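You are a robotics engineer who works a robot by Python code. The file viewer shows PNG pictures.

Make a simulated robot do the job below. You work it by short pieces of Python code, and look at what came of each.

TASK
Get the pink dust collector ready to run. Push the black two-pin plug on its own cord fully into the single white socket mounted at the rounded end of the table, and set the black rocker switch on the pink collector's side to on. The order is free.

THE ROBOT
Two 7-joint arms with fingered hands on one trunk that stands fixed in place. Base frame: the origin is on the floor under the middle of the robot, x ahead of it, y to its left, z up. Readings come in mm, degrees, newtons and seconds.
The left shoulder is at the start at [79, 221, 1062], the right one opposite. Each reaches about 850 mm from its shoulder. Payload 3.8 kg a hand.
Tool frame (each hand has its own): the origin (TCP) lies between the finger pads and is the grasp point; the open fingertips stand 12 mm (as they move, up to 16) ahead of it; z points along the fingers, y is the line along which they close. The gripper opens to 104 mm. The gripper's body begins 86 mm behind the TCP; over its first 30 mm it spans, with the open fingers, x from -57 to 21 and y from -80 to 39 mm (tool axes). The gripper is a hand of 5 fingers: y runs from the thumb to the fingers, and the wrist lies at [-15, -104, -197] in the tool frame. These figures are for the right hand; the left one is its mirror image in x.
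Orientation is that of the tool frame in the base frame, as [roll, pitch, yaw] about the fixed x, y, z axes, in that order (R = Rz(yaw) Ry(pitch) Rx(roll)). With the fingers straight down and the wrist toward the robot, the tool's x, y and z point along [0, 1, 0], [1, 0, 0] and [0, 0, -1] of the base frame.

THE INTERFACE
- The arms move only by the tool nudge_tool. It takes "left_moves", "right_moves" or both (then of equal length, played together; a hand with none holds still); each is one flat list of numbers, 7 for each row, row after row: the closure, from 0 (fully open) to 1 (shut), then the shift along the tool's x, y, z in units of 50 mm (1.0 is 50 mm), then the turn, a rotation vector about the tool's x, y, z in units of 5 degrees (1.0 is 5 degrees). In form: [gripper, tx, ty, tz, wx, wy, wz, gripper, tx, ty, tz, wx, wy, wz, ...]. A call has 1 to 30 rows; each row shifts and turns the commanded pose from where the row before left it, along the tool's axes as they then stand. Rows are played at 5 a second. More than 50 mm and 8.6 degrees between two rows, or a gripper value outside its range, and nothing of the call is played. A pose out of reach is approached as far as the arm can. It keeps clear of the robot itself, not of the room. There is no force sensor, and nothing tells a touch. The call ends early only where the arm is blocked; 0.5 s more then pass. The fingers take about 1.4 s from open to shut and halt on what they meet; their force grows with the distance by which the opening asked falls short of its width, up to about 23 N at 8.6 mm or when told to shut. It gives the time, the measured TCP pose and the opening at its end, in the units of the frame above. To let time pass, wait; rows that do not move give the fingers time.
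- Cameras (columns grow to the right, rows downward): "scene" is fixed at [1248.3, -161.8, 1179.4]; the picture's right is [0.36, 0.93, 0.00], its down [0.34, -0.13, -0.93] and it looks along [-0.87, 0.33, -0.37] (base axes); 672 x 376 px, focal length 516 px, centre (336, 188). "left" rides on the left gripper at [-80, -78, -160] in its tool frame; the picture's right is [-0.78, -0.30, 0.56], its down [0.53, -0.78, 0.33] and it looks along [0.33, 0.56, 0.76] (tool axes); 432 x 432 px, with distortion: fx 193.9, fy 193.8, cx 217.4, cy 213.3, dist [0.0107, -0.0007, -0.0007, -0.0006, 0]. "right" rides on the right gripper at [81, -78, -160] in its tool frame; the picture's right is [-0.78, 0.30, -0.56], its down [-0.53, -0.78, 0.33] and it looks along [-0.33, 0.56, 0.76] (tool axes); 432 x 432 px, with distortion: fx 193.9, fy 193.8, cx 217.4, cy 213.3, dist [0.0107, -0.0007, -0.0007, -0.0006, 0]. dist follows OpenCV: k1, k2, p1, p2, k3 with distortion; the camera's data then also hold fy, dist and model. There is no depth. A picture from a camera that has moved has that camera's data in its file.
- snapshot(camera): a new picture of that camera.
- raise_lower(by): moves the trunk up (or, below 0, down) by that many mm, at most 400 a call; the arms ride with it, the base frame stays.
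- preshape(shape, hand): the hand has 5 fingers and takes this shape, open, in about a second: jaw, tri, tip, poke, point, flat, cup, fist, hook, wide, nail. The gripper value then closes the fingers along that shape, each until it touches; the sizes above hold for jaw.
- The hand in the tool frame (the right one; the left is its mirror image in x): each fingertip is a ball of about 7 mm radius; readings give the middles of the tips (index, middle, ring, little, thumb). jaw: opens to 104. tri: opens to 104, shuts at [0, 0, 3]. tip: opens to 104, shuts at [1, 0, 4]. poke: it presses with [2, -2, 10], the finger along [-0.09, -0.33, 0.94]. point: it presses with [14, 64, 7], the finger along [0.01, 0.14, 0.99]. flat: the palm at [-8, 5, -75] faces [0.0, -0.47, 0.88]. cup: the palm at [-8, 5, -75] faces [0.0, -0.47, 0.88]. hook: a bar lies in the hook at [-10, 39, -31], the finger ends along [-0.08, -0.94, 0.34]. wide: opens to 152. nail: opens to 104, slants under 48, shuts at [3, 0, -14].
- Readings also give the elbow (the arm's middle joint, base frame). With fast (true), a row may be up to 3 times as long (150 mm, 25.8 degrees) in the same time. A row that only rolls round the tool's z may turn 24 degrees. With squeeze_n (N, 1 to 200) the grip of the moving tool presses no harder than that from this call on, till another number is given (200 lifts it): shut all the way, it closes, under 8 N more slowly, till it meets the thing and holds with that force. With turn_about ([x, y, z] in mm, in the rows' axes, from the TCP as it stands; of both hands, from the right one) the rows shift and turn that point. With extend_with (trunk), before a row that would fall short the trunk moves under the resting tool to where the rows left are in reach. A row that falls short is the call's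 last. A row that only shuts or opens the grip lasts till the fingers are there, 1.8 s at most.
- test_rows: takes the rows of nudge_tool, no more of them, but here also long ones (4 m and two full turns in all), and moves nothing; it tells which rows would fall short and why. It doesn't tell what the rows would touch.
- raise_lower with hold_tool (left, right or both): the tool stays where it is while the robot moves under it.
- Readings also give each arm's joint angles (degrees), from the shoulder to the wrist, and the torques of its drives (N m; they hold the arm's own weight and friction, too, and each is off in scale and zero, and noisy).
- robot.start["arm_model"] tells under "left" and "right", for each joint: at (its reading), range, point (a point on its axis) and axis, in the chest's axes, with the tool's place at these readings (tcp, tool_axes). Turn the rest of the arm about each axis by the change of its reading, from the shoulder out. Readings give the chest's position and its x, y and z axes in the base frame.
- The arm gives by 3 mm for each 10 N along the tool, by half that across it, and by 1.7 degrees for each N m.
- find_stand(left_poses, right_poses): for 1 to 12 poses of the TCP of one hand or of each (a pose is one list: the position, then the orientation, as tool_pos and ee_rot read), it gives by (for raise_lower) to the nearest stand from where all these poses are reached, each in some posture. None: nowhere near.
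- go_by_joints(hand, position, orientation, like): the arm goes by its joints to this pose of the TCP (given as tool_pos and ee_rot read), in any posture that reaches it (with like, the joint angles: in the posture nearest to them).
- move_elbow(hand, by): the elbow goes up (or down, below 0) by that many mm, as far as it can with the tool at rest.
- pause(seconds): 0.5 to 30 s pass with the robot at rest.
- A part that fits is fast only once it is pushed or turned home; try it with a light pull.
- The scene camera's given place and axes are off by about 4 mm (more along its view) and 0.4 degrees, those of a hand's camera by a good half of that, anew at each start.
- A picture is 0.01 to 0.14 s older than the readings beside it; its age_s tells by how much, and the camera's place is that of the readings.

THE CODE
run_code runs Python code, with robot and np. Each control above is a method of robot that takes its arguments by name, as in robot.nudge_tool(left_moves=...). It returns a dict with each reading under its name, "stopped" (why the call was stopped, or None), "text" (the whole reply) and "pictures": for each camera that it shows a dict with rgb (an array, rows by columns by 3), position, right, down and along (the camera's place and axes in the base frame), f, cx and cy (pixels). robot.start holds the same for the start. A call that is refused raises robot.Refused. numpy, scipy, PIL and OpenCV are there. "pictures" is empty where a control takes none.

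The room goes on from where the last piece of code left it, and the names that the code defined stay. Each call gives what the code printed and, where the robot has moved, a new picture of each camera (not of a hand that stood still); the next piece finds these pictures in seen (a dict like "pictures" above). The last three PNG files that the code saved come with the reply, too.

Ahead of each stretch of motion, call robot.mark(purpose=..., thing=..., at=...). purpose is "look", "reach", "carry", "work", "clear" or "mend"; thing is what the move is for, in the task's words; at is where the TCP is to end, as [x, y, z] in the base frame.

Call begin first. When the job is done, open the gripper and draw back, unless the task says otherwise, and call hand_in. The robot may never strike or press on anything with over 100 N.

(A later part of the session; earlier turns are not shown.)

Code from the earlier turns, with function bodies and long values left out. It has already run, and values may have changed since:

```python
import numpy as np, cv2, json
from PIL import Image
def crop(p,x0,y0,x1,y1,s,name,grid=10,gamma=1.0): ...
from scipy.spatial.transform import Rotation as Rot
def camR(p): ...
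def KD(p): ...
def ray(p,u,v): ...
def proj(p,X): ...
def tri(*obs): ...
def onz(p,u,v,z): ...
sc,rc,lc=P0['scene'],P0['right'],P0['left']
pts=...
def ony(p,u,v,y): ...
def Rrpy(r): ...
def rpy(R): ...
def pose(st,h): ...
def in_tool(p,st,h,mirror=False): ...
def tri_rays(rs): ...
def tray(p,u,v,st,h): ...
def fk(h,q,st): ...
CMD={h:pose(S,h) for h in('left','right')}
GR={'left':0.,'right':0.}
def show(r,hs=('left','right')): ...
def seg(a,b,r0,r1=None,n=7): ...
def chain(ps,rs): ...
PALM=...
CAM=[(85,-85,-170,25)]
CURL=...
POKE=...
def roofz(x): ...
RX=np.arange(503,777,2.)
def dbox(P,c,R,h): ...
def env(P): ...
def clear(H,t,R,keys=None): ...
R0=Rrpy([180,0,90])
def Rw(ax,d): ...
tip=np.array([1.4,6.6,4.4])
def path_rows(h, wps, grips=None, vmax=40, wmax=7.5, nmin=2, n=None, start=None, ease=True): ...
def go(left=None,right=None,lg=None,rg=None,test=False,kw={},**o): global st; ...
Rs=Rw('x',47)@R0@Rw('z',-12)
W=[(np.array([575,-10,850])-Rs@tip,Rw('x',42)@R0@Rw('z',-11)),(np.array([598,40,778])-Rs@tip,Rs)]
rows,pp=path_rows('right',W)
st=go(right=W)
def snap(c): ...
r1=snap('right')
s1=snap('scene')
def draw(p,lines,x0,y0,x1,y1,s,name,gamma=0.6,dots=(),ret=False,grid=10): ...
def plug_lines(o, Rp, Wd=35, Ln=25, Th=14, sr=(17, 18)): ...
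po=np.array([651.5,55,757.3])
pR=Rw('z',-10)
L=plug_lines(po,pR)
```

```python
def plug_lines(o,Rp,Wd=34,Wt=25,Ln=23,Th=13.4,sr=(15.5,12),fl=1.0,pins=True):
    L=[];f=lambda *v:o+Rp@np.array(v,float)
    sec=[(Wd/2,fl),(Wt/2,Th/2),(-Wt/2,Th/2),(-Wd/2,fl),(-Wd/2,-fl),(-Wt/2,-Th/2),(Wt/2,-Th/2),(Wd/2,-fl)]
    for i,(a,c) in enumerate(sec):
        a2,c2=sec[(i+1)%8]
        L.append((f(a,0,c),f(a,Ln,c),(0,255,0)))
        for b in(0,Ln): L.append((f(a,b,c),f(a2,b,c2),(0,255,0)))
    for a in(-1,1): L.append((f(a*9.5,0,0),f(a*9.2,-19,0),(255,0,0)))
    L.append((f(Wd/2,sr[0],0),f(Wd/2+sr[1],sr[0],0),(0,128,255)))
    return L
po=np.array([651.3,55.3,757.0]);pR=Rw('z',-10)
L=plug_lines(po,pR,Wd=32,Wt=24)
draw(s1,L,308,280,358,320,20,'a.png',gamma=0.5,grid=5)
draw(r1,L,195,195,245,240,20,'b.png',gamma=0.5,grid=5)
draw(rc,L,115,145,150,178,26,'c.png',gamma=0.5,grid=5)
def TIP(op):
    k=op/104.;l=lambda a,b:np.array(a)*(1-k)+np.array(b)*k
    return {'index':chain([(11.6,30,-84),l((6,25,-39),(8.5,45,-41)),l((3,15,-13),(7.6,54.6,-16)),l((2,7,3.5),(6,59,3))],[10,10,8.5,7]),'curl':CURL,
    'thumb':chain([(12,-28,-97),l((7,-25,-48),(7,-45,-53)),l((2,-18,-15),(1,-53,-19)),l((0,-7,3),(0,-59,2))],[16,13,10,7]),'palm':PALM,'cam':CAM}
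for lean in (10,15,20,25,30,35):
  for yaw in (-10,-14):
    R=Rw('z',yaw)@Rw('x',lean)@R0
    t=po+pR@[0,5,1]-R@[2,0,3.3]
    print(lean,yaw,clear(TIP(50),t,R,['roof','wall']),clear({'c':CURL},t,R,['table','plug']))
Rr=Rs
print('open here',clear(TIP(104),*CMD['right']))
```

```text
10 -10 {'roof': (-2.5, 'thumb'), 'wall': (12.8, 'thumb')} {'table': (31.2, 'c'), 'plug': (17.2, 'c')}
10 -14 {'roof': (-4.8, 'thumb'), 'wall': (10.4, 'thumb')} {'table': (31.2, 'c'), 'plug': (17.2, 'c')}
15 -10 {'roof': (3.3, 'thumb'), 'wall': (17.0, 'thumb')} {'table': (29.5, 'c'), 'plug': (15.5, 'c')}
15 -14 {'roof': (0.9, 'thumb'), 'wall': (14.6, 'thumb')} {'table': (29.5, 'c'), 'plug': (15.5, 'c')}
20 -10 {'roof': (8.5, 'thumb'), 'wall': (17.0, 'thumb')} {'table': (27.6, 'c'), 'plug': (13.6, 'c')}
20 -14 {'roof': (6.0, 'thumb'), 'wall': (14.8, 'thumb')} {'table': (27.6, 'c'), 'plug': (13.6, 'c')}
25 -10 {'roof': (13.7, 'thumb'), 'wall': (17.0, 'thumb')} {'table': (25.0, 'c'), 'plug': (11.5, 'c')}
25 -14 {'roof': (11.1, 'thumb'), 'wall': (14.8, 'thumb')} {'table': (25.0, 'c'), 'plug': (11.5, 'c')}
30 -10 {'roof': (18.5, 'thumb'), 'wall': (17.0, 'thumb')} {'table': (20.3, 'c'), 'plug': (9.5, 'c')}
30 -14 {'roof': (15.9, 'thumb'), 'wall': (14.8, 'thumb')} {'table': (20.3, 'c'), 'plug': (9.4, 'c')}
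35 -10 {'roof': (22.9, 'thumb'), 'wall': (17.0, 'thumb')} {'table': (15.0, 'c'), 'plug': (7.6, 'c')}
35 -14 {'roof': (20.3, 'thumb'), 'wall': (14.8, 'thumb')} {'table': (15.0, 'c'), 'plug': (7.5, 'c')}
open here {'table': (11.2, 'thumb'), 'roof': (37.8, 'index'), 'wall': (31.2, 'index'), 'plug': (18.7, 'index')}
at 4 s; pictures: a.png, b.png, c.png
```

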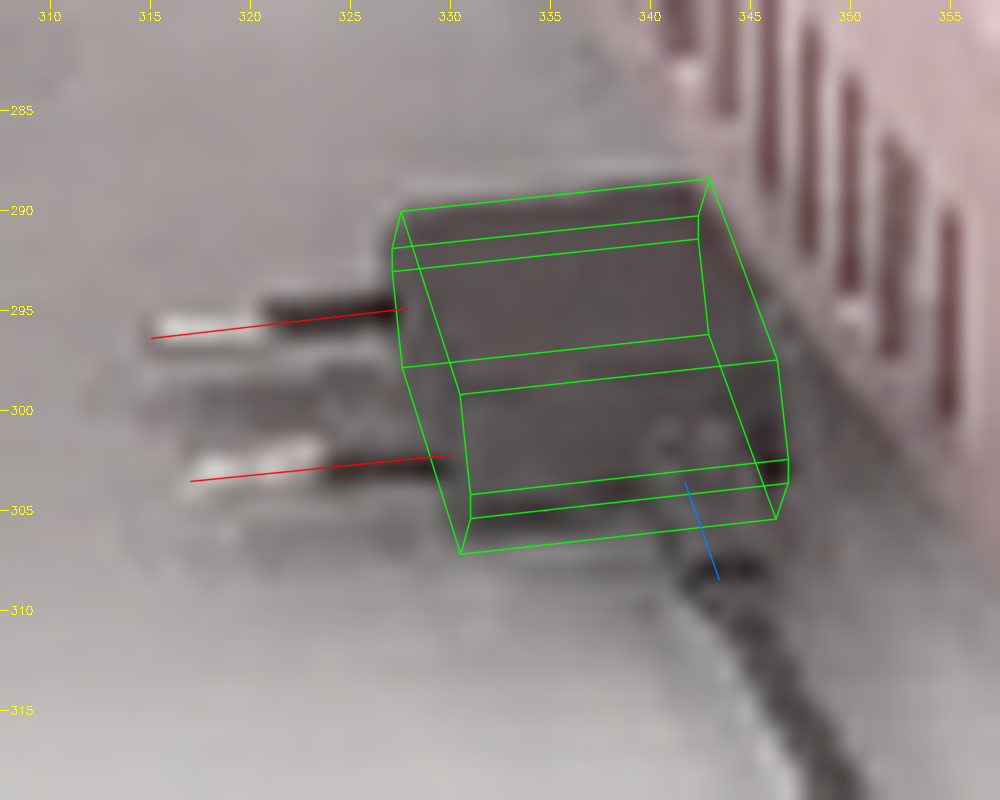

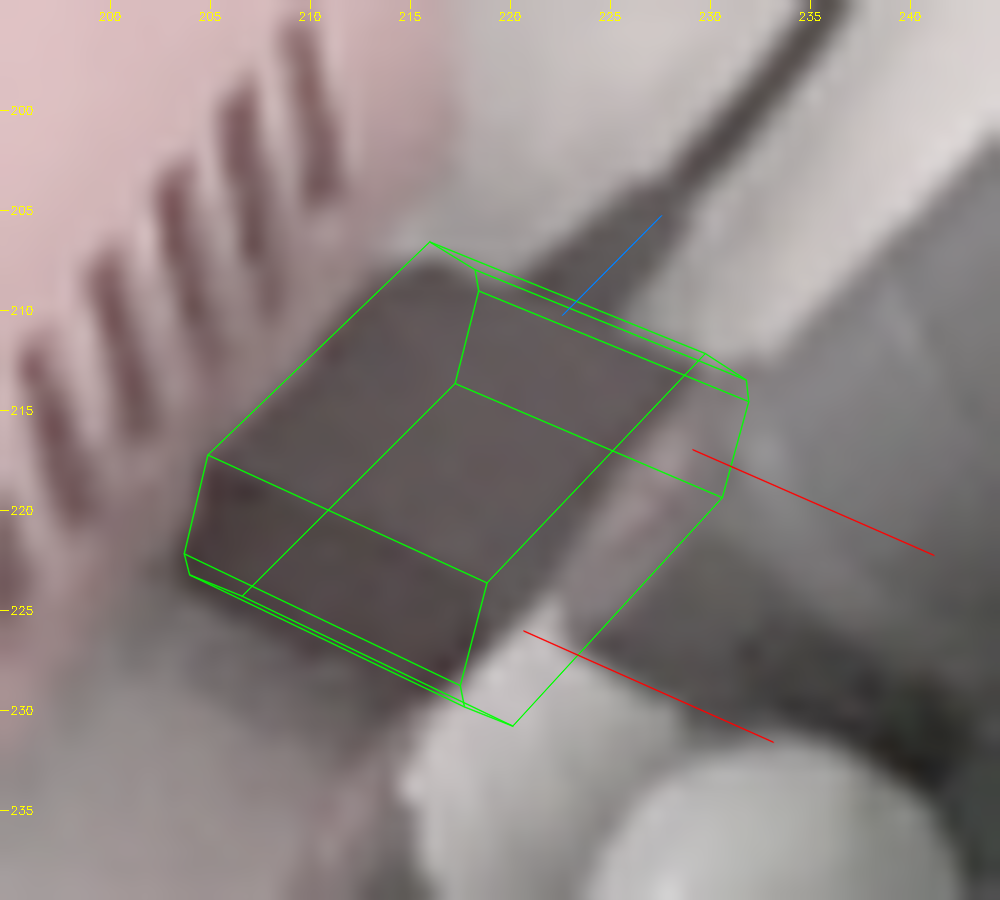

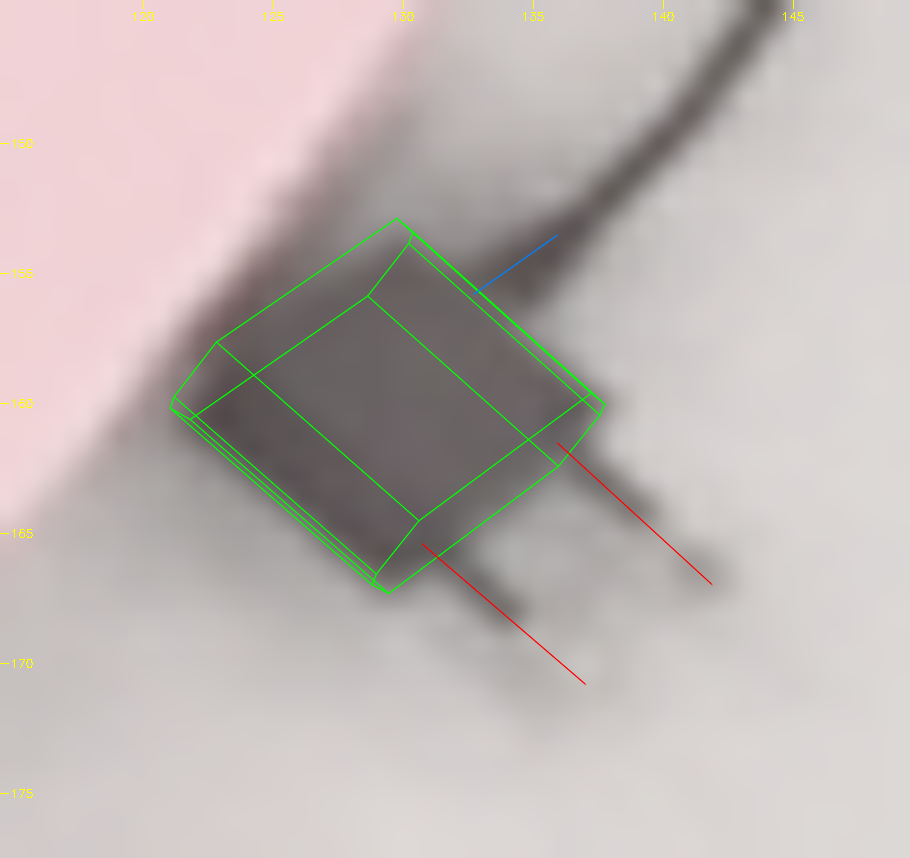

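```python
robot.mark(purpose='reach',thing='black two-pin plug',at=[650,45,772])
st=robot.preshape(shape='tip',hand='right');GR['right']=0.
robot.mark(purpose='reach',thing='black rocker switch on the pink collector',at=[655,330,850])
st=robot.preshape(shape='poke',hand='left');GR['left']=0.
show(st)
Rg=Rw('z',-10)@Rw('x',25)@R0
tg=po+pR@[0,4.5,1]-Rg@[2,0,3.3]
tpre=tg+pR@[0,-14,14]
WR=[(np.array([625,36,788]),Rw('z',-5)@Rw('x',35)@R0@Rw('z',-5)),(tpre,Rg)]
RL=Rw('x',-52)@R0
WL=[(np.array([600,345,915]),Rw('x',-36)@R0),(np.array([655,330,850]),RL)]
go(left=WL,right=WR,rg=[0.3,0.48],test=True)
rows,pp=path_rows('right',WR,[0.3,0.48],n=10)
for k,(t,R) in enumerate(pp): print(t,round(rows[7*k],2),clear(TIP(104*(1-rows[7*k])),t,R))
```

```text
t 6.8 stopped None
left [ 489.8  343.6 1015.8] [-179.9, -0.1, 90.0] open 0.0 err [-0.1  0.1  0.2] [0.1 0.1 0. ]
   tips [[-2.2, 3.9, 3.9], [9.4, -3.0, -45.3], [25.6, -6.8, -51.4], [37.6, -7.7, -56.6], [-13.1, -0.6, -38.9]] 
   q [54.7, 53.0, 2.7, 118.7, 59.0, -112.2, 22.8] tau [9.78, 5.45, 3.99, 0.64, -0.22, 0.49, -0.09] elbow [214.0, 455.5, 947.4]
right [592.5  34.4 780.9] [167.5, -45.5, 107.3] open 94.0 err [ 0.66 -0.51  1.9 ] [-0.18 -0.01  0.04]
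   tips [[0.0, 58.4, 2.4], [-8.9, -4.5, -46.9], [-25.5, -6.7, -55.3], [-36.4, -8.6, -61.5], [0.0, -59.3, 1.7]] 
   q [59.7, 36.7, -62.6, 96.8, 51.3, -28.6, 58.3] tau [9.71, 1.47, 5.44, 6.65, 0.11, 0.62, 0.04] elbow [270.2, -374.3, 896.4]
chest [40.9, -1.0, 1071.1]
9 every row is in reach
left fingertips at the last pose, as now bent (base frame): [[659.0, 326.0, 850.0], [652.0, 371.0, 871.0], [648.0, 387.0, 863.0], [647.0, 399.0, 857.0], [655.0, 354.0, 883.0]]
right fingertips at the last pose, as now bent (base frame): [[707.0, 34.0, 774.0], [641.0, 16.0, 814.0], [635.0, -1.0, 815.0], [631.0, -14.0, 815.0], [592.0, 54.0, 774.0]]
[595.99  34.93 781.42] 0.04 {'table': (14.6, 'thumb'), 'roof': (38.2, 'index'), 'wall': (32.5, 'index'), 'plug': (19.8, 'index')}
[603.36  35.05 784.67] 0.1 {'table': (19.4, 'thumb'), 'roof': (37.1, 'thumb'), 'wall': (34.5, 'index'), 'plug': (20.9, 'index')}
[610.5   35.26 786.67] 0.16 {'table': (22.8, 'thumb'), 'roof': (35.4, 'thumb'), 'wall': (36.4, 'index'), 'plug': (20.9, 'index')}
[617.42  35.57 787.68] 0.23 {'table': (25.0, 'thumb'), 'roof': (34.4, 'thumb'), 'wall': (38.0, 'index'), 'plug': (20.2, 'index')}
[624.09  35.94 788.  ] 0.29 {'table': (26.3, 'thumb'), 'roof': (33.6, 'thumb'), 'wall': (39.5, 'index'), 'plug': (19.0, 'index')}
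[630.54  36.69 787.2 ] 0.34 {'table': (26.2, 'thumb'), 'roof': (32.4, 'thumb'), 'wall': (40.4, 'index'), 'plug': (17.6, 'index')}
[636.76  38.2  784.47] 0.38 {'table': (24.0, 'thumb'), 'roof': (30.6, 'thumb'), 'wall': (37.8, 'thumb'), 'plug': (15.2, 'index')}
[642.76  40.23 780.19] 0.43 {'table': (20.1, 'thumb'), 'roof': (27.8, 'thumb'), 'wall': (34.6, 'thumb'), 'plug': (12.6, 'index')}
[647.11  41.95 776.19] 0.46 {'table': (16.4, 'thumb'), 'roof': (25.3, 'thumb'), 'wall': (32.1, 'thumb'), 'plug': (11.2, 'index')}
[649.09  42.79 774.15] 0.48 {'table': (14.4, 'thumb'), 'roof': (24.0, 'thumb'), 'wall': (31.0, 'thumb'), 'plug': (10.9, 'thumb')}
at 7 s; pictures: scene, right, left
```

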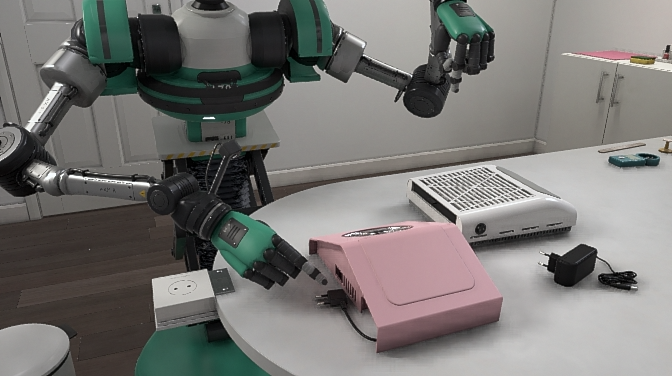

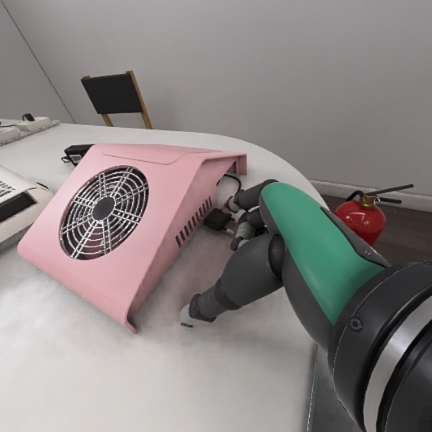

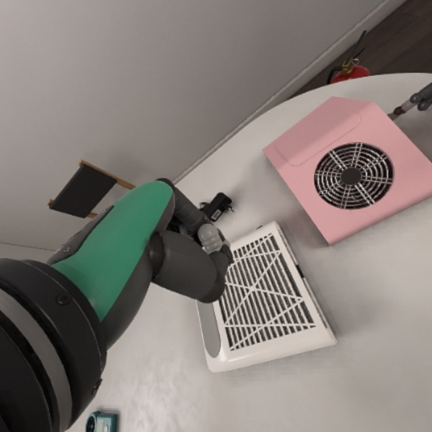

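```python
tg=po+pR@[0,4.5,1]-Rg@[0,0,3.3]
tpre=tg+pR@[0,-10,14]
WR=[(np.array([625,38,785]),Rw('z',-5)@Rw('x',35)@R0@Rw('z',-5)),(tpre,Rg)]
robot.mark(purpose='reach',thing='black two-pin plug (right hand) and rocker switch (left hand)',at=tpre.tolist())
st=go(left=WL,right=WR,rg=[0.3,0.5])
r2=snap('right');s2=snap('scene');l2=snap('left');st2=st
print(proj(l2,[[606,240,766],[690,240,766],[505,240,766]]))
crop(l2,190,150,340,330,6,'a.png',gamma=0.6)
def tips(st,h):
    t,R=pose(st,h);return np.array(st[h+'_fingertips'])@R.T+t
L=plug_lines(po,pR,Wd=32,Wt=24)
D=[(q,(255,255,0)) for q in tips(st,'right')]
draw(s2,L,290,240,370,320,12,'b.png',gamma=0.5,dots=D)
draw(r2,L,170,195,260,300,10,'c.png',gamma=0.5,dots=D)
print(tips(st,'right'))
```

```text
t 9.2 stopped None
left [653.9 330.6 850.8] [-179.9, 52.3, 90.2] open 0.0 err [-1.1  0.6  0.8] [-0.3   0.06  0.12]
   tips [[-2.0, 1.3, 2.6], [9.8, -3.9, -46.9], [24.7, -7.1, -54.4], [37.1, -7.9, -60.8], [-5.6, -3.1, -41.3]] 
   q [50.8, 33.1, 5.7, 65.7, 76.9, -78.1, 3.5] tau [13.4, 6.52, 3.15, 5.85, 0.81, 0.45, -0.05] elbow [250.9, 382.5, 885.4]
right [651.2  48.5 775.9] [-179.7, -24.9, 79.9] open 52.0 err [ 1.1  -0.01  0.91] [-0.05  0.29  0.03]
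   tips [[-0.3, 31.5, 4.3], [-8.8, -4.3, -48.3], [-25.1, -8.2, -54.7], [-37.1, -8.7, -62.1], [-0.1, -35.2, 2.7]] 
   q [70.4, 17.5, -63.5, 83.1, 29.5, -64.1, 77.8] tau [10.71, -0.33, 5.6, 7.33, -0.29, 0.42, 0.06] elbow [324.3, -284.4, 915.0]
chest [40.8, -1.0, 1071.3]
[[274.95 302.22]
 [250.72 247.72]
 [319.21 401.64]]
[[682.47  44.56 771.72]
 [642.25  21.32 816.02]
 [635.37   4.78 814.99]
 [632.47  -8.92 816.65]
 [616.7   55.63 773.58]]
at 9 s; pictures: scene, right, left, a.png, b.png, c.png
```

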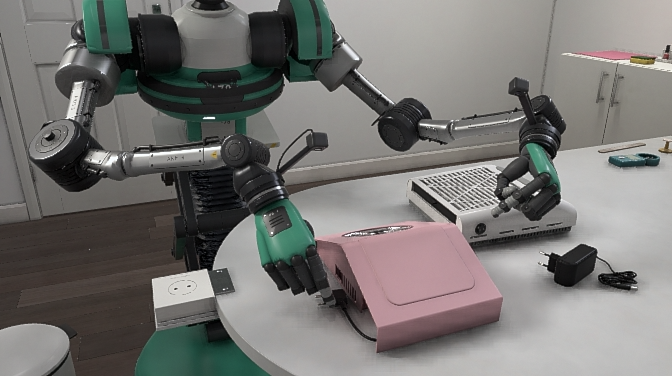

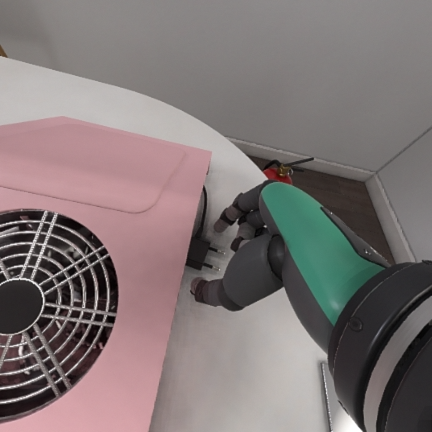

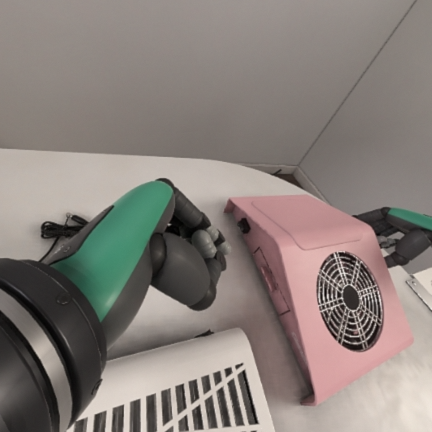

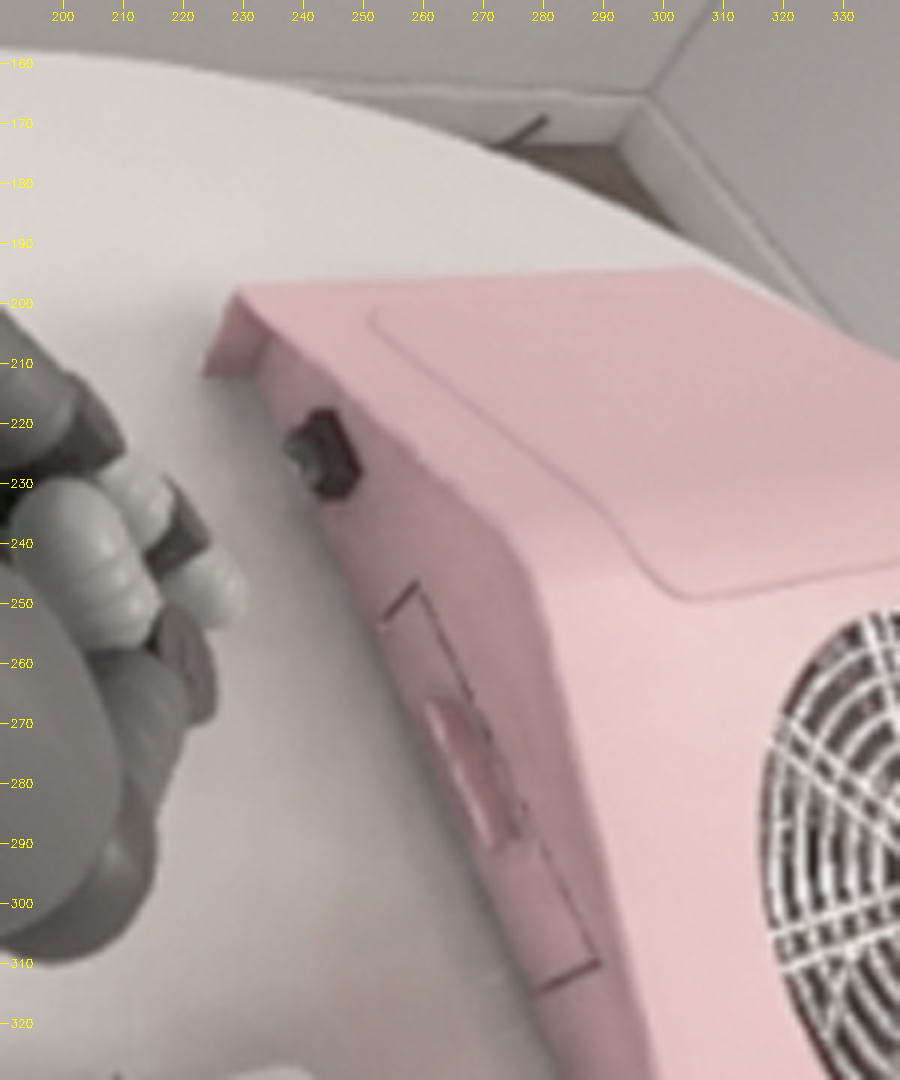

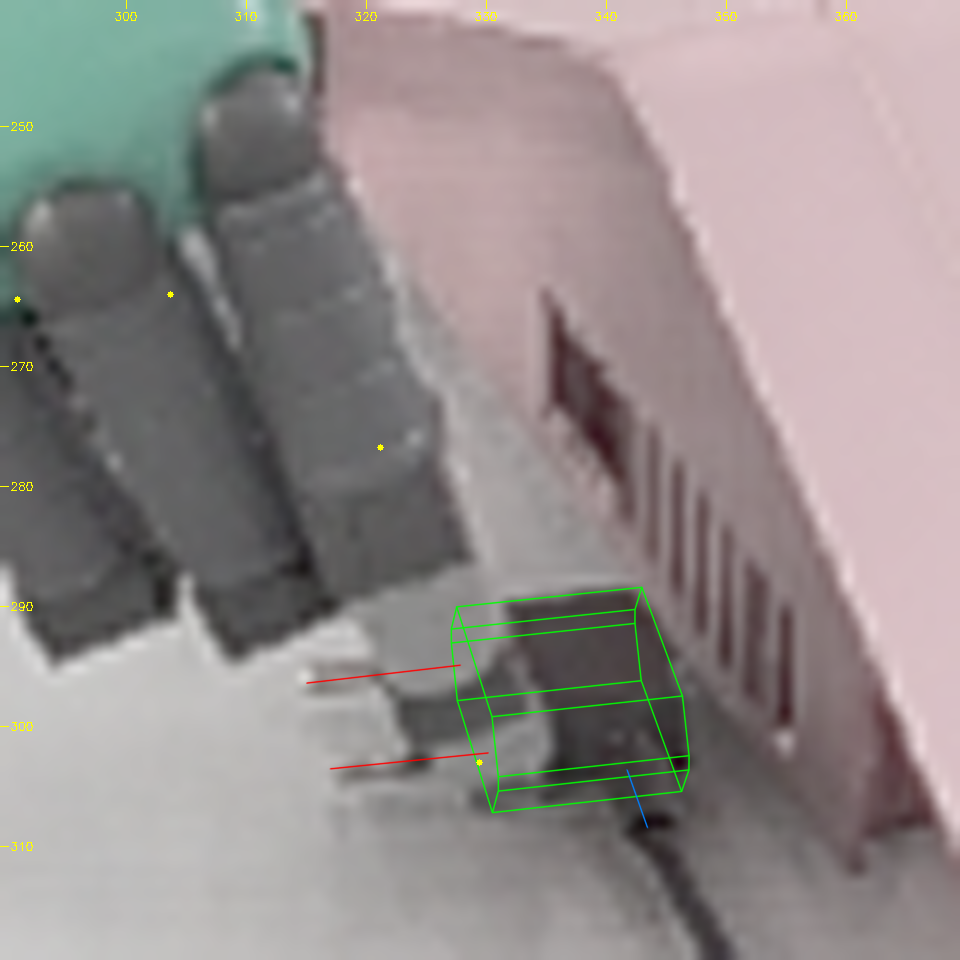

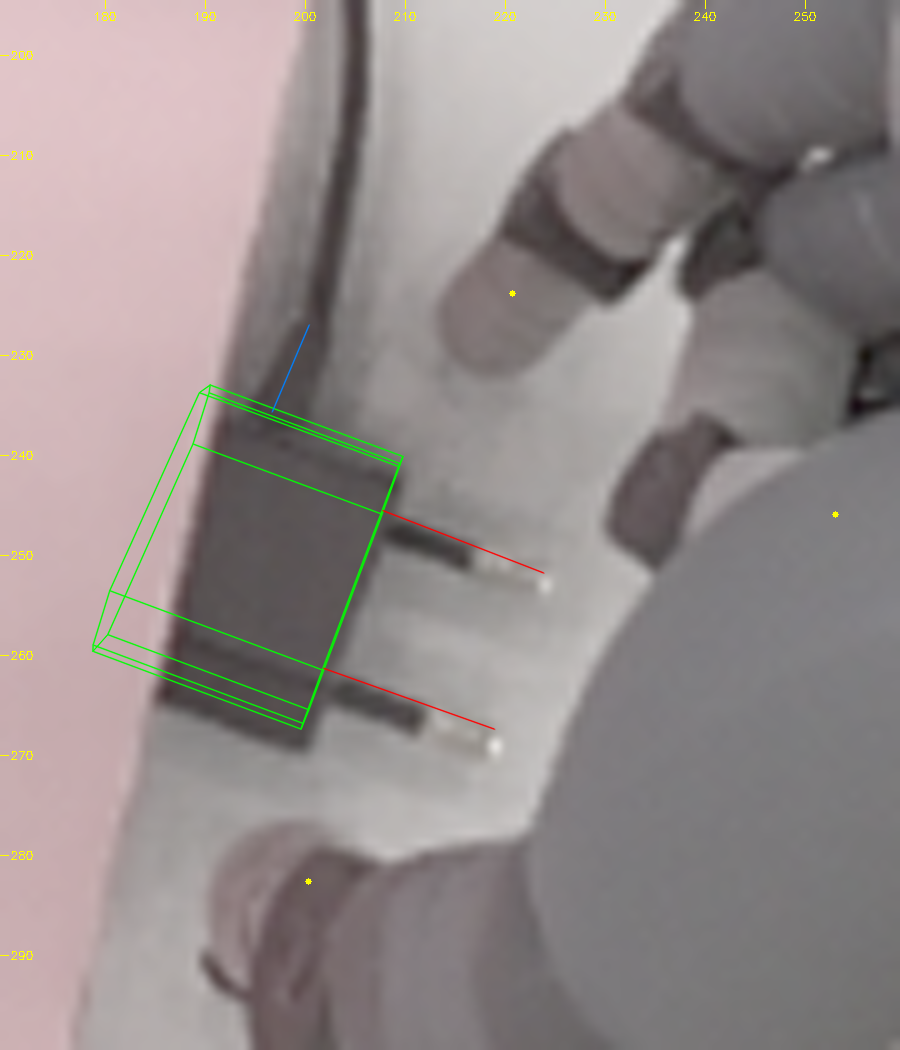

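```python
crop(l2,218,192,262,240,20,'a.png',gamma=0.45,grid=5)
print(onz(l2,223.3,212,750.5),onz(l2,232.7,211.5,750.5),onz(l2,280,319,750.5))
for y in(239,240,242): print(y,[ony(l2,*q,y) for q in[(245.3,217.5),(249.7,227.5),(247,233),(240,221)]])
crop(l2,290,180,432,420,4,'b.png',gamma=0.8,grid=10)
crop(r2,0,100,230,340,4,'c.png',gamma=0.8,grid=10)
```

```text
[777.29 253.3  750.5 ] [776.99 233.48 750.5 ] [586.58 233.06 750.5 ]
239 [array([735.59, 239.  , 785.92]), array([715.95, 239.  , 785.12]), array([714.05, 239.  , 772.03]), array([741.88, 239.  , 767.79])]
240 [array([734.65, 240.  , 787.25]), array([715.12, 240.  , 786.46]), array([713.23, 240.  , 773.45]), array([740.9 , 240.  , 769.23])]
242 [array([732.76, 242.  , 789.93]), array([713.47, 242.  , 789.15]), array([711.6 , 242.  , 776.29]), array([738.94, 242.  , 772.12])]
at 9 s; pictures: a.png, b.png, c.png
```

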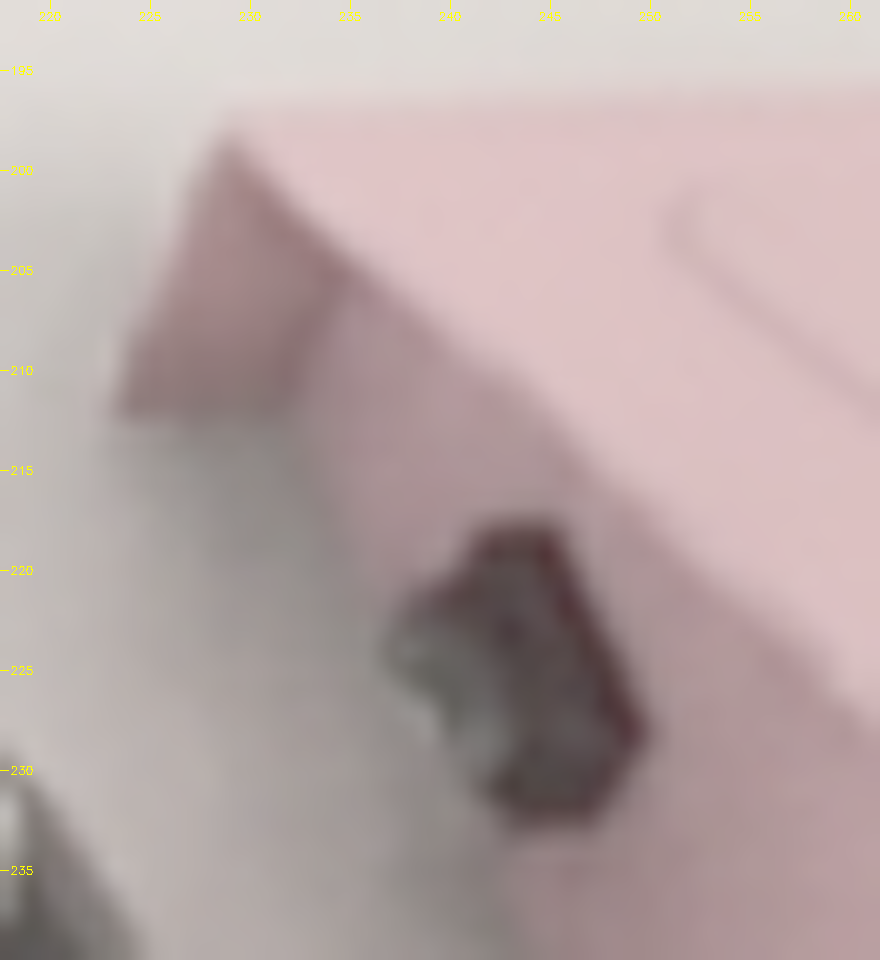

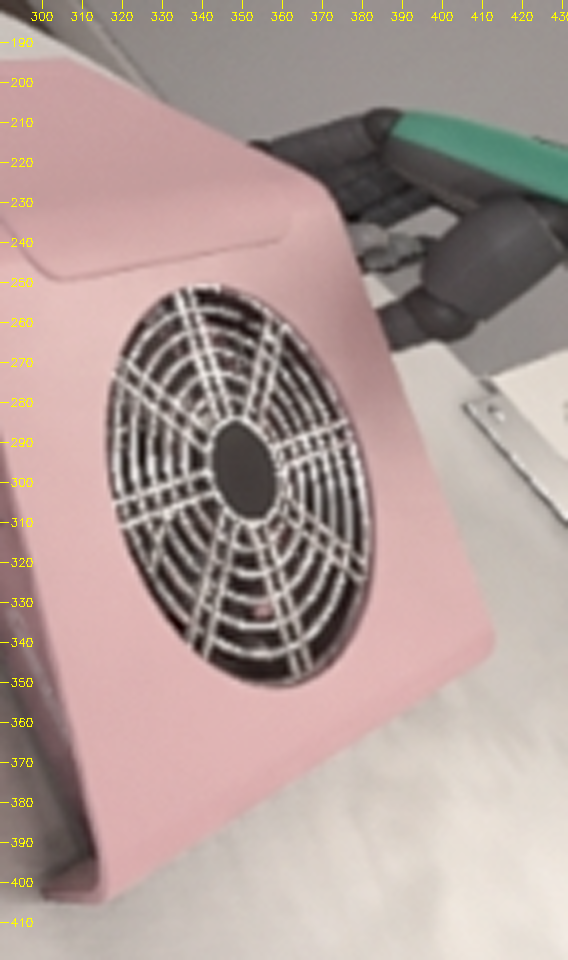

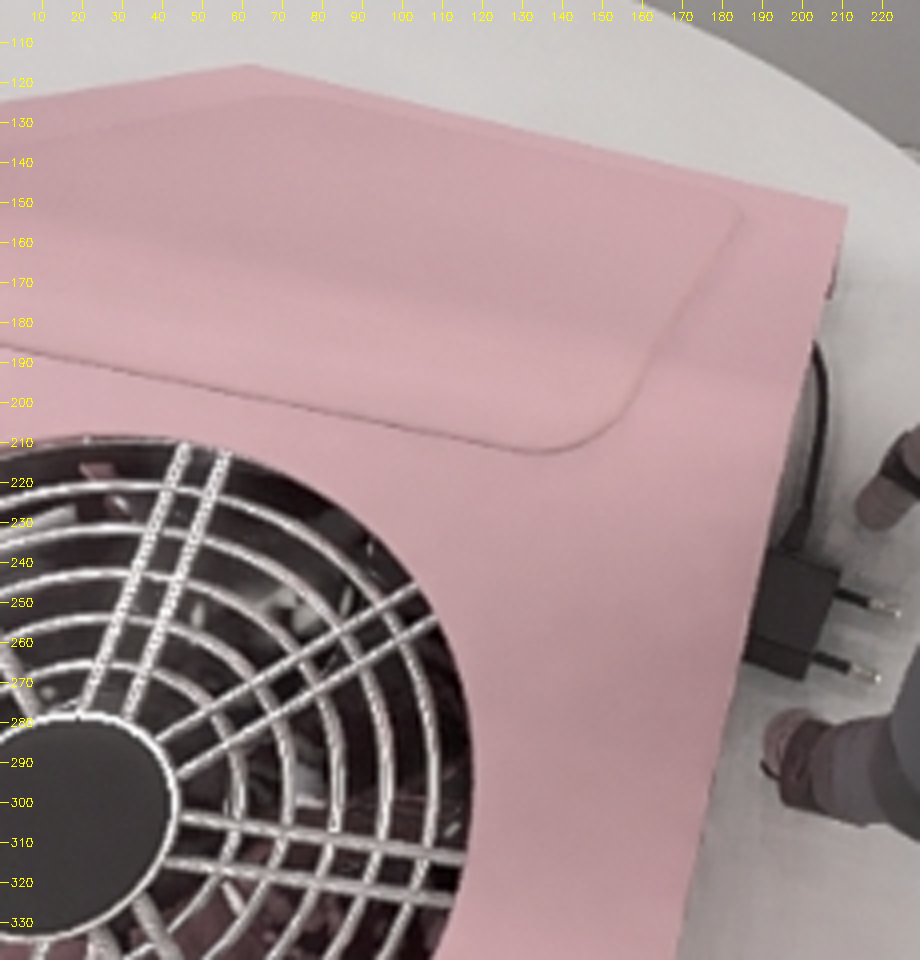

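```python
from scipy.optimize import least_squares
V={'sc':('scene',sc),'rc':('right',rc),'lc':('left',lc),'r1':('right',r1),'r2':('right',r2),'l2':('left',l2)}
OB={'FTR':{'sc':(377.7,327),'rc':(155,124.7),'r2':(211.2,151),'lc':(332.3,95.8),'l2':(306.5,194),'r1':(246.8,152.5)},
'FTL':{'sc':(502.3,296.5),'rc':(88.3,71.5),'r2':(62,115.3),'lc':(261.7,149.7),'l2':(228.8,197.3)},
'FBR':{'sc':(376.5,352),'rc':(151,133.7),'r2':(207,174),'r1':(246.5,174)},
'FBL':{'sc':(498.5,320),'l2':(223.2,212)},
'hub':{'rc':(67.2,137.2),'lc':(350.6,175.7),'l2':(350.7,297),'r1':(104,207.7)},
'pA':{'sc':(314.7,296.5),'r2':(219.9,269.3)},'pB':{'sc':(317,303.7),'rc':(142.3,167),'r2':(224.7,253.2)},
'sA':{'sc':(320.6,295.6),'rc':(134.5,168.3),'r2':(211.8,266.5)},'sB':{'sc':(323.4,302.9),'rc':(139.7,164.6),'r2':(216.5,250.5)},
'NBR':{'sc':(309,254),'rc':(88,204.5),'r1':(137,332.5)},
'wg':{'sc':(461,210.5),'lc':(271,232.5)}}
for k in ['hole1','hole2','sockA','sockB','sockC','sockD','plate1','plate2']: OB[k]={'sc':pts[k][0],'rc':pts[k][1]}
OB['plate2']['l2']=(405,280.5)
CAL={'scene':np.zeros(6),'right':np.zeros(6),'left':np.zeros(6)}
def cal(p,c,x=None):
    x=CAL[c] if x is None else x
    R=camR(p);q=dict(p);q['position']=np.array(p['position'])+R@x[:3]
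    R2=R@Rot.from_rotvec(np.radians(x[3:6])).as_matrix();q['right'],q['down'],q['along']=R2.T;return q
def BA(extra=None,verbose=True):
    names=list(OB);X0=[tri(*[(cal(V[v][1],V[v][0]),*uv) for v,uv in OB[n].items()])[0] for n in names]
    cams=['scene','right','left'];hv=[v for v in V if V[v][0]!='scene']
    sig={'scene':[3,3,5,.3,.3,.3],'right':[1.7,1.7,2.5,.2,.2,.2],'left':[1.7,1.7,2.5,.2,.2,.2]}
    def f(x):
        C={c:x[6*i:6*i+6] for i,c in enumerate(cams)};E={v:x[18+6*i:24+6*i] for i,v in enumerate(hv)};X=x[18+6*len(hv):].reshape(-1,3)
        r=[C[c]/sig[c] for c in cams]+[E[v]/[.4,.4,.4,.08,.08,.08] for v in hv]
        for v,(c,p) in V.items():
            q=cal(p,c,C[c]+E.get(v,0));idx=[i for i,n in enumerate(names) if v in OB[n]]
            if idx: r.append(((proj(q,X[idx])-[OB[names[i]][v] for i in idx])/0.4).ravel())
        if extra: r.append(extra(C,dict(zip(names,X))))
        return np.concatenate(r)
    x0=np.r_[np.concatenate([CAL[c] for c in cams]),np.zeros(6*len(hv)),np.ravel(X0)]
    s=least_squares(f,x0,loss='soft_l1',f_scale=2)
    for i,c in enumerate(cams): CAL[c]=s.x[6*i:6*i+6]
    X=dict(zip(names,s.x[18+6*len(hv):].reshape(-1,3)))
    if verbose:
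        print(CAL,'cost',s.cost)
        for n in names: print(n,X[n],{v:np.round(proj(cal(V[v][1],V[v][0]),X[n])[0]-uv,1).tolist() for v,uv in OB[n].items()})
    return X
X=BA()
q=cal(l2,'left')
zt=(X['FBR'][2]+X['FBL'][2]+X['NBR'][2])/3
print(zt,onz(q,223.3,212,zt),onz(q,232.2,211.8,zt),onz(q,280,319,zt))
```

```text
{'scene': array([ 0.42,  0.6 ,  8.25, -0.01, -0.08,  0.1 ]), 'right': array([ 0.41, -0.6 ,  0.49,  0.03, -0.1 , -0.09]), 'left': array([ 0.65,  1.1 , -1.04, -0.13,  0.12,  0.13])} cost 11.781296786645132
FTR [774.88  72.06 790.65] {'sc': [0.1, -0.1], 'rc': [0.3, -0.3], 'r2': [0.2, -0.4], 'lc': [-0.4, 0.1], 'l2': [0.4, 0.4], 'r1': [-0.0, 0.4]}
FTL [774.94 253.77 790.42] {'sc': [0.1, 0.2], 'rc': [-0.7, -0.3], 'r2': [-0.1, -0.3], 'lc': [-0.1, -0.3], 'l2': [0.7, 0.1]}
FBR [772.71  72.43 751.75] {'sc': [-0.1, -0.0], 'rc': [-0.4, 0.3], 'r2': [-0.1, -0.8], 'r1': [0.2, 0.5]}
FBL [773.2  253.76 752.37] {'sc': [-0.2, -0.0], 'l2': [0.1, 0.0]}
hub [578.16 162.51 812.07] {'rc': [0.0, 0.1], 'lc': [-0.3, 0.1], 'l2': [0.4, 0.4], 'r1': [0.0, 0.2]}
pA [638.3   37.2  757.85] {'sc': [-0.0, -0.0], 'r2': [-0.1, -0.5]}
pB [656.67  34.39 758.04] {'sc': [-0.1, -0.0], 'rc': [0.1, 0.2], 'r2': [-0.2, -0.5]}
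sA [639.53  46.06 758.16] {'sc': [0.1, -0.1], 'rc': [0.1, 0.4], 'r2': [-0.1, -0.5]}
sB [658.    43.5  757.93] {'sc': [-0.0, -0.0], 'rc': [-0.3, 0.1], 'r2': [0.0, -0.5]}
NBR [504.62  72.04 751.66] {'sc': [-0.1, -0.1], 'rc': [-0.4, -0.2], 'r1': [0.2, 0.5]}
wg [560.46 329.18 813.71] {'sc': [-0.1, 0.0], 'lc': [-0.3, -0.0]}
hole1 [ 539.56 -128.87  755.35] {'sc': [0.1, 0.0], 'rc': [0.1, 0.2]}
hole2 [ 539.66 -148.12  755.3 ] {'sc': [0.0, 0.0], 'rc': [-0.1, 0.1]}
sockA [498.56 -97.12 756.14] {'sc': [-0.2, -0.0], 'rc': [-0.3, -0.1]}
sockB [ 498.42 -180.22  755.98] {'sc': [-0.0, -0.0], 'rc': [-0.1, 0.0]}
sockC [ 581.33 -179.87  755.35] {'sc': [-0.0, -0.0], 'rc': [-0.1, 0.0]}
sockD [581.31 -96.99 754.88] {'sc': [0.1, 0.0], 'rc': [0.0, 0.1]}
plate1 [504.2  -66.32 754.19] {'sc': [0.0, -0.0], 'rc': [-0.1, 0.1]}
plate2 [574.18 -66.46 753.95] {'sc': [0.1, 0.2], 'rc': [-0.1, -0.0], 'l2': [0.7, 0.3]}
751.9261403516133 [773.6  253.46 751.93] [772.59 235.07 751.93] [583.92 233.83 751.93]
at 9 s; pictures: none, as the robot has not moved
```

```python
q=cal(l2,'left');Sc=cal(s2,'scene')
print([ony(q,*p_,234.5) for p_ in[(245.3,217.5),(249.7,227.5),(247,233)]])
print([ony(q,*p_,238) for p_ in[(242,218),(243.7,233)]],[ony(q,*p_,y) for y in (240,243,246) for p_ in[(237,224),(238.5,221.5)]])
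print('adapter',[onz(Sc,*p_,751.5) for p_ in [(555,282),(563,286),(572,286),(595,270),(548,272)]],[onz(Sc,*p_,788) for p_ in [(558,261),(572,264),(582,244),(596,249)]])
print(tri((Sc,539,252),(cal(lc,'left'),228,205)),tri((Sc,538,263),(cal(lc,'left'),233,212)))
ZT=751.5
def mir(H): return {k:[(-a,b,c,r) for a,b,c,r in v] for k,v in H.items()}
POKE['index']=chain([(11.6,30,-84),(6,23,-39),(3.5,11,-13)],[10,10,8.5])
LP=mir(POKE)
def roofz(x): return np.interp(x,[503,655,775],[779,844,791])
RP=np.c_[RX,roofz(RX)]
def env(P):
    d={}
    d['table']=P[:,2]-ZT
    dxz=np.min(np.linalg.norm(P[:,None,[0,2]]-(RP-[0,1.5])[None],axis=2),axis=1)-1.5
    d['roof']=np.hypot(np.maximum(dxz,0),np.maximum(np.maximum(72-P[:,1],P[:,1]-254),0))
    d['wall']=np.hypot(np.maximum(np.maximum(88-P[:,1],P[:,1]-234.5),0),np.maximum(P[:,2]-roofz(P[:,0]),0))
    d['lip']=dbox(P,np.array([774,163,771]),np.eye(3),np.array([1.5,91,20]))
    d['white']=dbox(P,np.array([482,440,783]),Rw('z',-3),np.array([110,120,33]))
    d['adapter']=dbox(P,np.array([715,440,771]),np.eye(3),np.array([35,65,20]))
    return d
ltip=np.array([-2.0,1.3,2.6])
for lean in (40,45,50,55):
  for roll in (0,12):
   for yaw in (0,15):
    R=Rw('z',yaw)@Rw('x',-lean)@R0@Rw('z',roll)
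    a=clear(LP,np.array([735,245,773])-R@ltip,R);b=clear(LP,np.array([733,275,785])-R@ltip,R)
    print(lean,roll,yaw,{k:v[0] for k,v in a.items()},a['roof'][1],b['adapter'])
```

```text
[array([736.69, 234.5 , 780.68]), array([716.65, 234.5 , 779.8 ]), array([714.69, 234.5 , 766.39])]
[array([739.29, 238.  , 776.33]), array([717.67, 238.  , 762.56])] [array([740.24, 240.  , 757.76]), array([740.22, 240.  , 765.28]), array([737.28, 243.  , 762.31]), array([737.26, 243.  , 769.7 ]), array([734.32, 246.  , 766.86]), array([734.3 , 246.  , 774.11])]
adapter [array([723.67, 395.61, 751.5 ]), array([736.9 , 398.72, 751.5 ]), array([741.77, 411.37, 751.5 ]), array([718.27, 480.67, 751.5 ]), array([696.33, 406.61, 751.5 ])] [array([723.21, 394.64, 788.  ]), array([737.74, 407.51, 788.  ]), array([693.86, 470.11, 788.  ]), array([714.75, 477.69, 788.  ])]
(array([689.87, 392.46, 788.61]), [[2.3, -1.1], [1.5, 0.1]]) (array([682.57, 398.64, 762.68]), [[0.9, -0.4], [0.6, 0.0]])
40 0 0 {'table': 23.0, 'roof': -1.7, 'wall': 10.9, 'lip': 14.4, 'white': 61.6, 'adapter': 28.6} index (16.3, 'curl')
40 0 15 {'table': 23.0, 'roof': -1.0, 'wall': 11.5, 'lip': 20.0, 'white': 46.0, 'adapter': 27.6} thumb (15.5, 'curl')
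40 12 0 {'table': 22.3, 'roof': -4.4, 'wall': 9.4, 'lip': 15.2, 'white': 54.2, 'adapter': 30.6} index (21.8, 'curl')
40 12 15 {'table': 22.3, 'roof': -0.9, 'wall': 11.5, 'lip': 19.8, 'white': 37.6, 'adapter': 29.9} index (18.0, 'curl')
45 0 0 {'table': 17.5, 'roof': 0.6, 'wall': 12.0, 'lip': 14.8, 'white': 51.7, 'adapter': 20.3} index (9.2, 'curl')
45 0 15 {'table': 17.5, 'roof': 2.3, 'wall': 13.6, 'lip': 20.9, 'white': 35.2, 'adapter': 21.3} thumb (8.4, 'curl')
45 12 0 {'table': 16.7, 'roof': -2.1, 'wall': 10.6, 'lip': 15.4, 'white': 41.8, 'adapter': 20.7} index (15.8, 'curl')
45 12 15 {'table': 16.7, 'roof': 1.3, 'wall': 12.7, 'lip': 20.6, 'white': 25.2, 'adapter': 22.1} index (11.5, 'curl')
50 0 0 {'table': 11.9, 'roof': 2.6, 'wall': 13.0, 'lip': 15.4, 'white': 40.2, 'adapter': 11.3} index (1.9, 'curl')
50 0 15 {'table': 11.9, 'roof': 5.6, 'wall': 15.1, 'lip': 21.7, 'white': 23.3, 'adapter': 15.0} thumb (1.2, 'curl')
50 12 0 {'table': 11.1, 'roof': 0.2, 'wall': 11.7, 'lip': 15.7, 'white': 29.2, 'adapter': 10.1} index (9.3, 'palm')
50 12 15 {'table': 11.1, 'roof': 3.4, 'wall': 13.8, 'lip': 21.4, 'white': 11.4, 'adapter': 13.2} index (4.4, 'curl')
55 0 0 {'table': 6.4, 'roof': 4.6, 'wall': 13.9, 'lip': 16.1, 'white': 27.3, 'adapter': 1.8} index (-5.4, 'palm')
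55 0 15 {'table': 6.4, 'roof': 8.2, 'wall': 16.0, 'lip': 22.6, 'white': 10.5, 'adapter': 7.2} index (-6.2, 'curl')
55 12 0 {'table': 5.6, 'roof': 2.3, 'wall': 12.8, 'lip': 16.2, 'white': 17.3, 'adapter': -0.4} index (1.7, 'palm')
55 12 15 {'table': 5.6, 'roof': 5.6, 'wall': 14.8, 'lip': 22.3, 'white': -3.5, 'adapter': 3.1} index (-3.1, 'curl')
at 9 s; pictures: none, as the robot has not moved
```

```python
res=[]
for lean in range(35,66,5):
  for roll in range(-60,11,10):
   for yaw in range(-10,41,10):
    R=Rw('z',yaw)@Rw('x',-lean)@R0@Rw('z',roll)
    a=clear(LP,np.array([733,245,773])-R@ltip,R);b=clear(LP,np.array([730,268,780])-R@ltip,R)
    m=min(min(v[0] for v in a.values()),min(v[0] for v in b.values()))
    res.append((m,lean,roll,yaw,a,b['adapter'],b['white'],R@[0.09,-0.45,0.89]))
res.sort(key=lambda r:-r[0])
for r in res[:10]: print(r)
```

```text
(3.7, 50, 0, 30, {'table': (11.9, 'curl'), 'roof': (3.7, 'thumb'), 'wall': (9.0, 'thumb'), 'lip': (28.5, 'index'), 'white': (12.0, 'palm'), 'adapter': (23.0, 'palm')}, (3.8, 'palm'), (16.7, 'palm'), array([-0.08, -0.77, -0.64]))
(3.2, 45, 0, 10, {'table': (17.5, 'curl'), 'roof': (3.2, 'thumb'), 'wall': (13.5, 'index'), 'lip': (20.7, 'index'), 'white': (38.9, 'palm'), 'adapter': (20.7, 'palm')}, (8.5, 'curl'), (42.7, 'palm'), array([-0.34, -0.64, -0.69]))
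(3.2, 50, 10, 30, {'table': (11.2, 'curl'), 'roof': (5.0, 'thumb'), 'wall': (10.7, 'thumb'), 'lip': (28.2, 'index'), 'white': (3.2, 'palm'), 'adapter': (21.2, 'palm')}, (4.5, 'palm'), (8.1, 'palm'), array([-0.08, -0.71, -0.7 ]))
(2.9, 45, 10, 20, {'table': (16.8, 'curl'), 'roof': (2.9, 'thumb'), 'wall': (13.4, 'index'), 'lip': (24.1, 'index'), 'white': (22.1, 'palm'), 'adapter': (23.1, 'palm')}, (11.2, 'curl'), (26.5, 'palm'), array([-0.23, -0.63, -0.75]))
(2.8, 50, 10, 20, {'table': (11.2, 'curl'), 'roof': (5.4, 'index'), 'wall': (14.5, 'index'), 'lip': (25.1, 'index'), 'white': (8.8, 'palm'), 'adapter': (15.5, 'palm')}, (2.8, 'palm'), (14.0, 'palm'), array([-0.21, -0.69, -0.7 ]))
(2.7, 45, -10, 0, {'table': (17.6, 'curl'), 'roof': (2.7, 'thumb'), 'wall': (13.2, 'index'), 'lip': (16.9, 'index'), 'white': (58.7, 'palm'), 'adapter': (19.9, 'palm')}, (7.1, 'curl'), (61.5, 'palm'), array([-0.46, -0.62, -0.64]))
(2.7, 50, 10, 10, {'table': (11.2, 'curl'), 'roof': (3.4, 'index'), 'wall': (13.4, 'index'), 'lip': (21.4, 'index'), 'white': (17.0, 'palm'), 'adapter': (12.0, 'palm')}, (2.7, 'palm'), (21.8, 'palm'), array([-0.32, -0.64, -0.7 ]))
(2.2, 45, 0, 20, {'table': (17.5, 'curl'), 'roof': (2.2, 'thumb'), 'wall': (11.6, 'thumb'), 'lip': (24.5, 'index'), 'white': (30.3, 'palm'), 'adapter': (22.4, 'palm')}, (9.2, 'curl'), (34.2, 'palm'), array([-0.23, -0.69, -0.69]))
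(2.0, 45, -10, 10, {'table': (17.6, 'curl'), 'roof': (2.0, 'thumb'), 'wall': (13.5, 'thumb'), 'lip': (21.4, 'index'), 'white': (47.4, 'palm'), 'adapter': (20.3, 'palm')}, (6.9, 'curl'), (50.5, 'palm'), array([-0.34, -0.69, -0.64]))
(1.8, 55, -10, 30, {'table': (5.3, 'curl'), 'roof': (2.3, 'thumb'), 'wall': (9.4, 'thumb'), 'lip': (29.6, 'index'), 'white': (10.0, 'palm'), 'adapter': (23.9, 'palm')}, (1.8, 'palm'), (14.2, 'palm'), array([-0.04, -0.86, -0.52]))
at 9 s; pictures: none, as the robot has not moved
```

```python
RL2=Rw('z',20)@Rw('x',-50)@R0@Rw('z',2)
WL=[(np.array([705,300,822])-RL2@ltip,Rw('z',14)@Rw('x',-50)@R0@Rw('z',2)),(np.array([729,270,788])-RL2@ltip,RL2)]
rows,pp=path_rows('left',WL,vmax=28)
for t,R in pp: print(t,clear(LP,t,R))
for p_ in ([731,260,779],[732,252,774],[732,244,773]): print(p_,clear(LP,np.array(p_)-RL2@ltip,RL2))
go(left=WL,test=True,vmax=28)
robot.mark(purpose='reach',thing='black rocker switch on the pink collector',at=WL[-1][0].tolist())
st=go(left=WL,vmax=28)
l3=snap('left');s3=snap('scene');st3=st
c=proj(cal(l3,'left'),[726,238,773])[0];print(c,tips(st,'left')[0])
x,y=int(c[0]),int(c[1])
draw(cal(l3,'left'),[],x-30,y-30,x+25,y+30,16,'a.png',gamma=0.45,grid=5,dots=[(tips(st,'left')[0],(255,255,0))])
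crop(s3,420,170,620,330,5,'b.png',gamma=0.7,grid=20)
```

```text
[667.15 324.86 845.1 ] {'table': (82.2, 'curl'), 'roof': (73.4, 'index'), 'wall': (92.8, 'index'), 'lip': (131.2, 'index'), 'white': (61.0, 'thumb'), 'adapter': (43.3, 'curl')}
[686.84 314.33 834.41] {'table': (72.3, 'curl'), 'roof': (63.4, 'index'), 'wall': (82.8, 'index'), 'lip': (108.1, 'index'), 'white': (62.6, 'thumb'), 'adapter': (33.2, 'curl')}
[702.88 302.54 821.95] {'table': (60.5, 'curl'), 'roof': (51.3, 'index'), 'wall': (70.7, 'index'), 'lip': (85.9, 'index'), 'white': (53.1, 'palm'), 'adapter': (22.5, 'curl')}
[715.81 289.23 807.21] {'table': (45.8, 'curl'), 'roof': (37.1, 'thumb'), 'wall': (56.6, 'thumb'), 'lip': (63.5, 'index'), 'white': (42.2, 'palm'), 'adapter': (14.4, 'curl')}
[723.69 278.13 794.45] {'table': (33.0, 'curl'), 'roof': (25.4, 'thumb'), 'wall': (44.6, 'thumb'), 'lip': (47.2, 'index'), 'white': (32.8, 'palm'), 'adapter': (9.5, 'curl')}
[726.71 272.69 788.11] {'table': (26.7, 'curl'), 'roof': (20.6, 'thumb'), 'wall': (38.8, 'thumb'), 'lip': (40.4, 'index'), 'white': (27.8, 'palm'), 'adapter': (7.0, 'curl')}
[731, 260, 779] {'table': (17.7, 'curl'), 'roof': (15.0, 'index'), 'wall': (28.8, 'thumb'), 'lip': (32.5, 'index'), 'white': (20.7, 'palm'), 'adapter': (5.9, 'palm')}
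[732, 252, 774] {'table': (12.7, 'curl'), 'roof': (11.1, 'thumb'), 'wall': (20.8, 'thumb'), 'lip': (28.4, 'index'), 'white': (16.8, 'palm'), 'adapter': (10.9, 'palm')}
[732, 244, 773] {'table': (11.7, 'curl'), 'roof': (5.3, 'thumb'), 'wall': (12.8, 'thumb'), 'lip': (26.0, 'index'), 'white': (16.1, 'palm'), 'adapter': (17.7, 'palm')}
6 every row is in reach
left fingertips at the last pose, as now bent (base frame): [[729.0, 270.0, 788.0], [709.0, 311.0, 812.0], [701.0, 326.0, 804.0], [696.0, 337.0, 799.0], [714.0, 298.0, 819.0]]
t 10.8 stopped None
left [724.1 273.4 786. ] [177.8, 49.9, 106.8] open 0.0 err [-2.61  0.71 -2.11] [ 0.02  0.13 -0.23]
   tips [[-2.0, 1.3, 2.6], [9.8, -3.9, -46.9], [24.7, -7.1, -54.4], [37.1, -7.9, -60.8], [-5.6, -3.1, -41.3]] 
   q [47.2, 23.3, -0.7, 68.4, 57.4, -54.1, 19.3] tau [13.94, 3.87, 2.51, 6.5, 0.42, 0.71, -0.05] elbow [251.3, 335.1, 851.5]
chest [41.0, -1.0, 1071.2]
[249.08 256.72] [726.37 270.71 785.89]
at 11 s; pictures: scene, left, a.png, b.png
```

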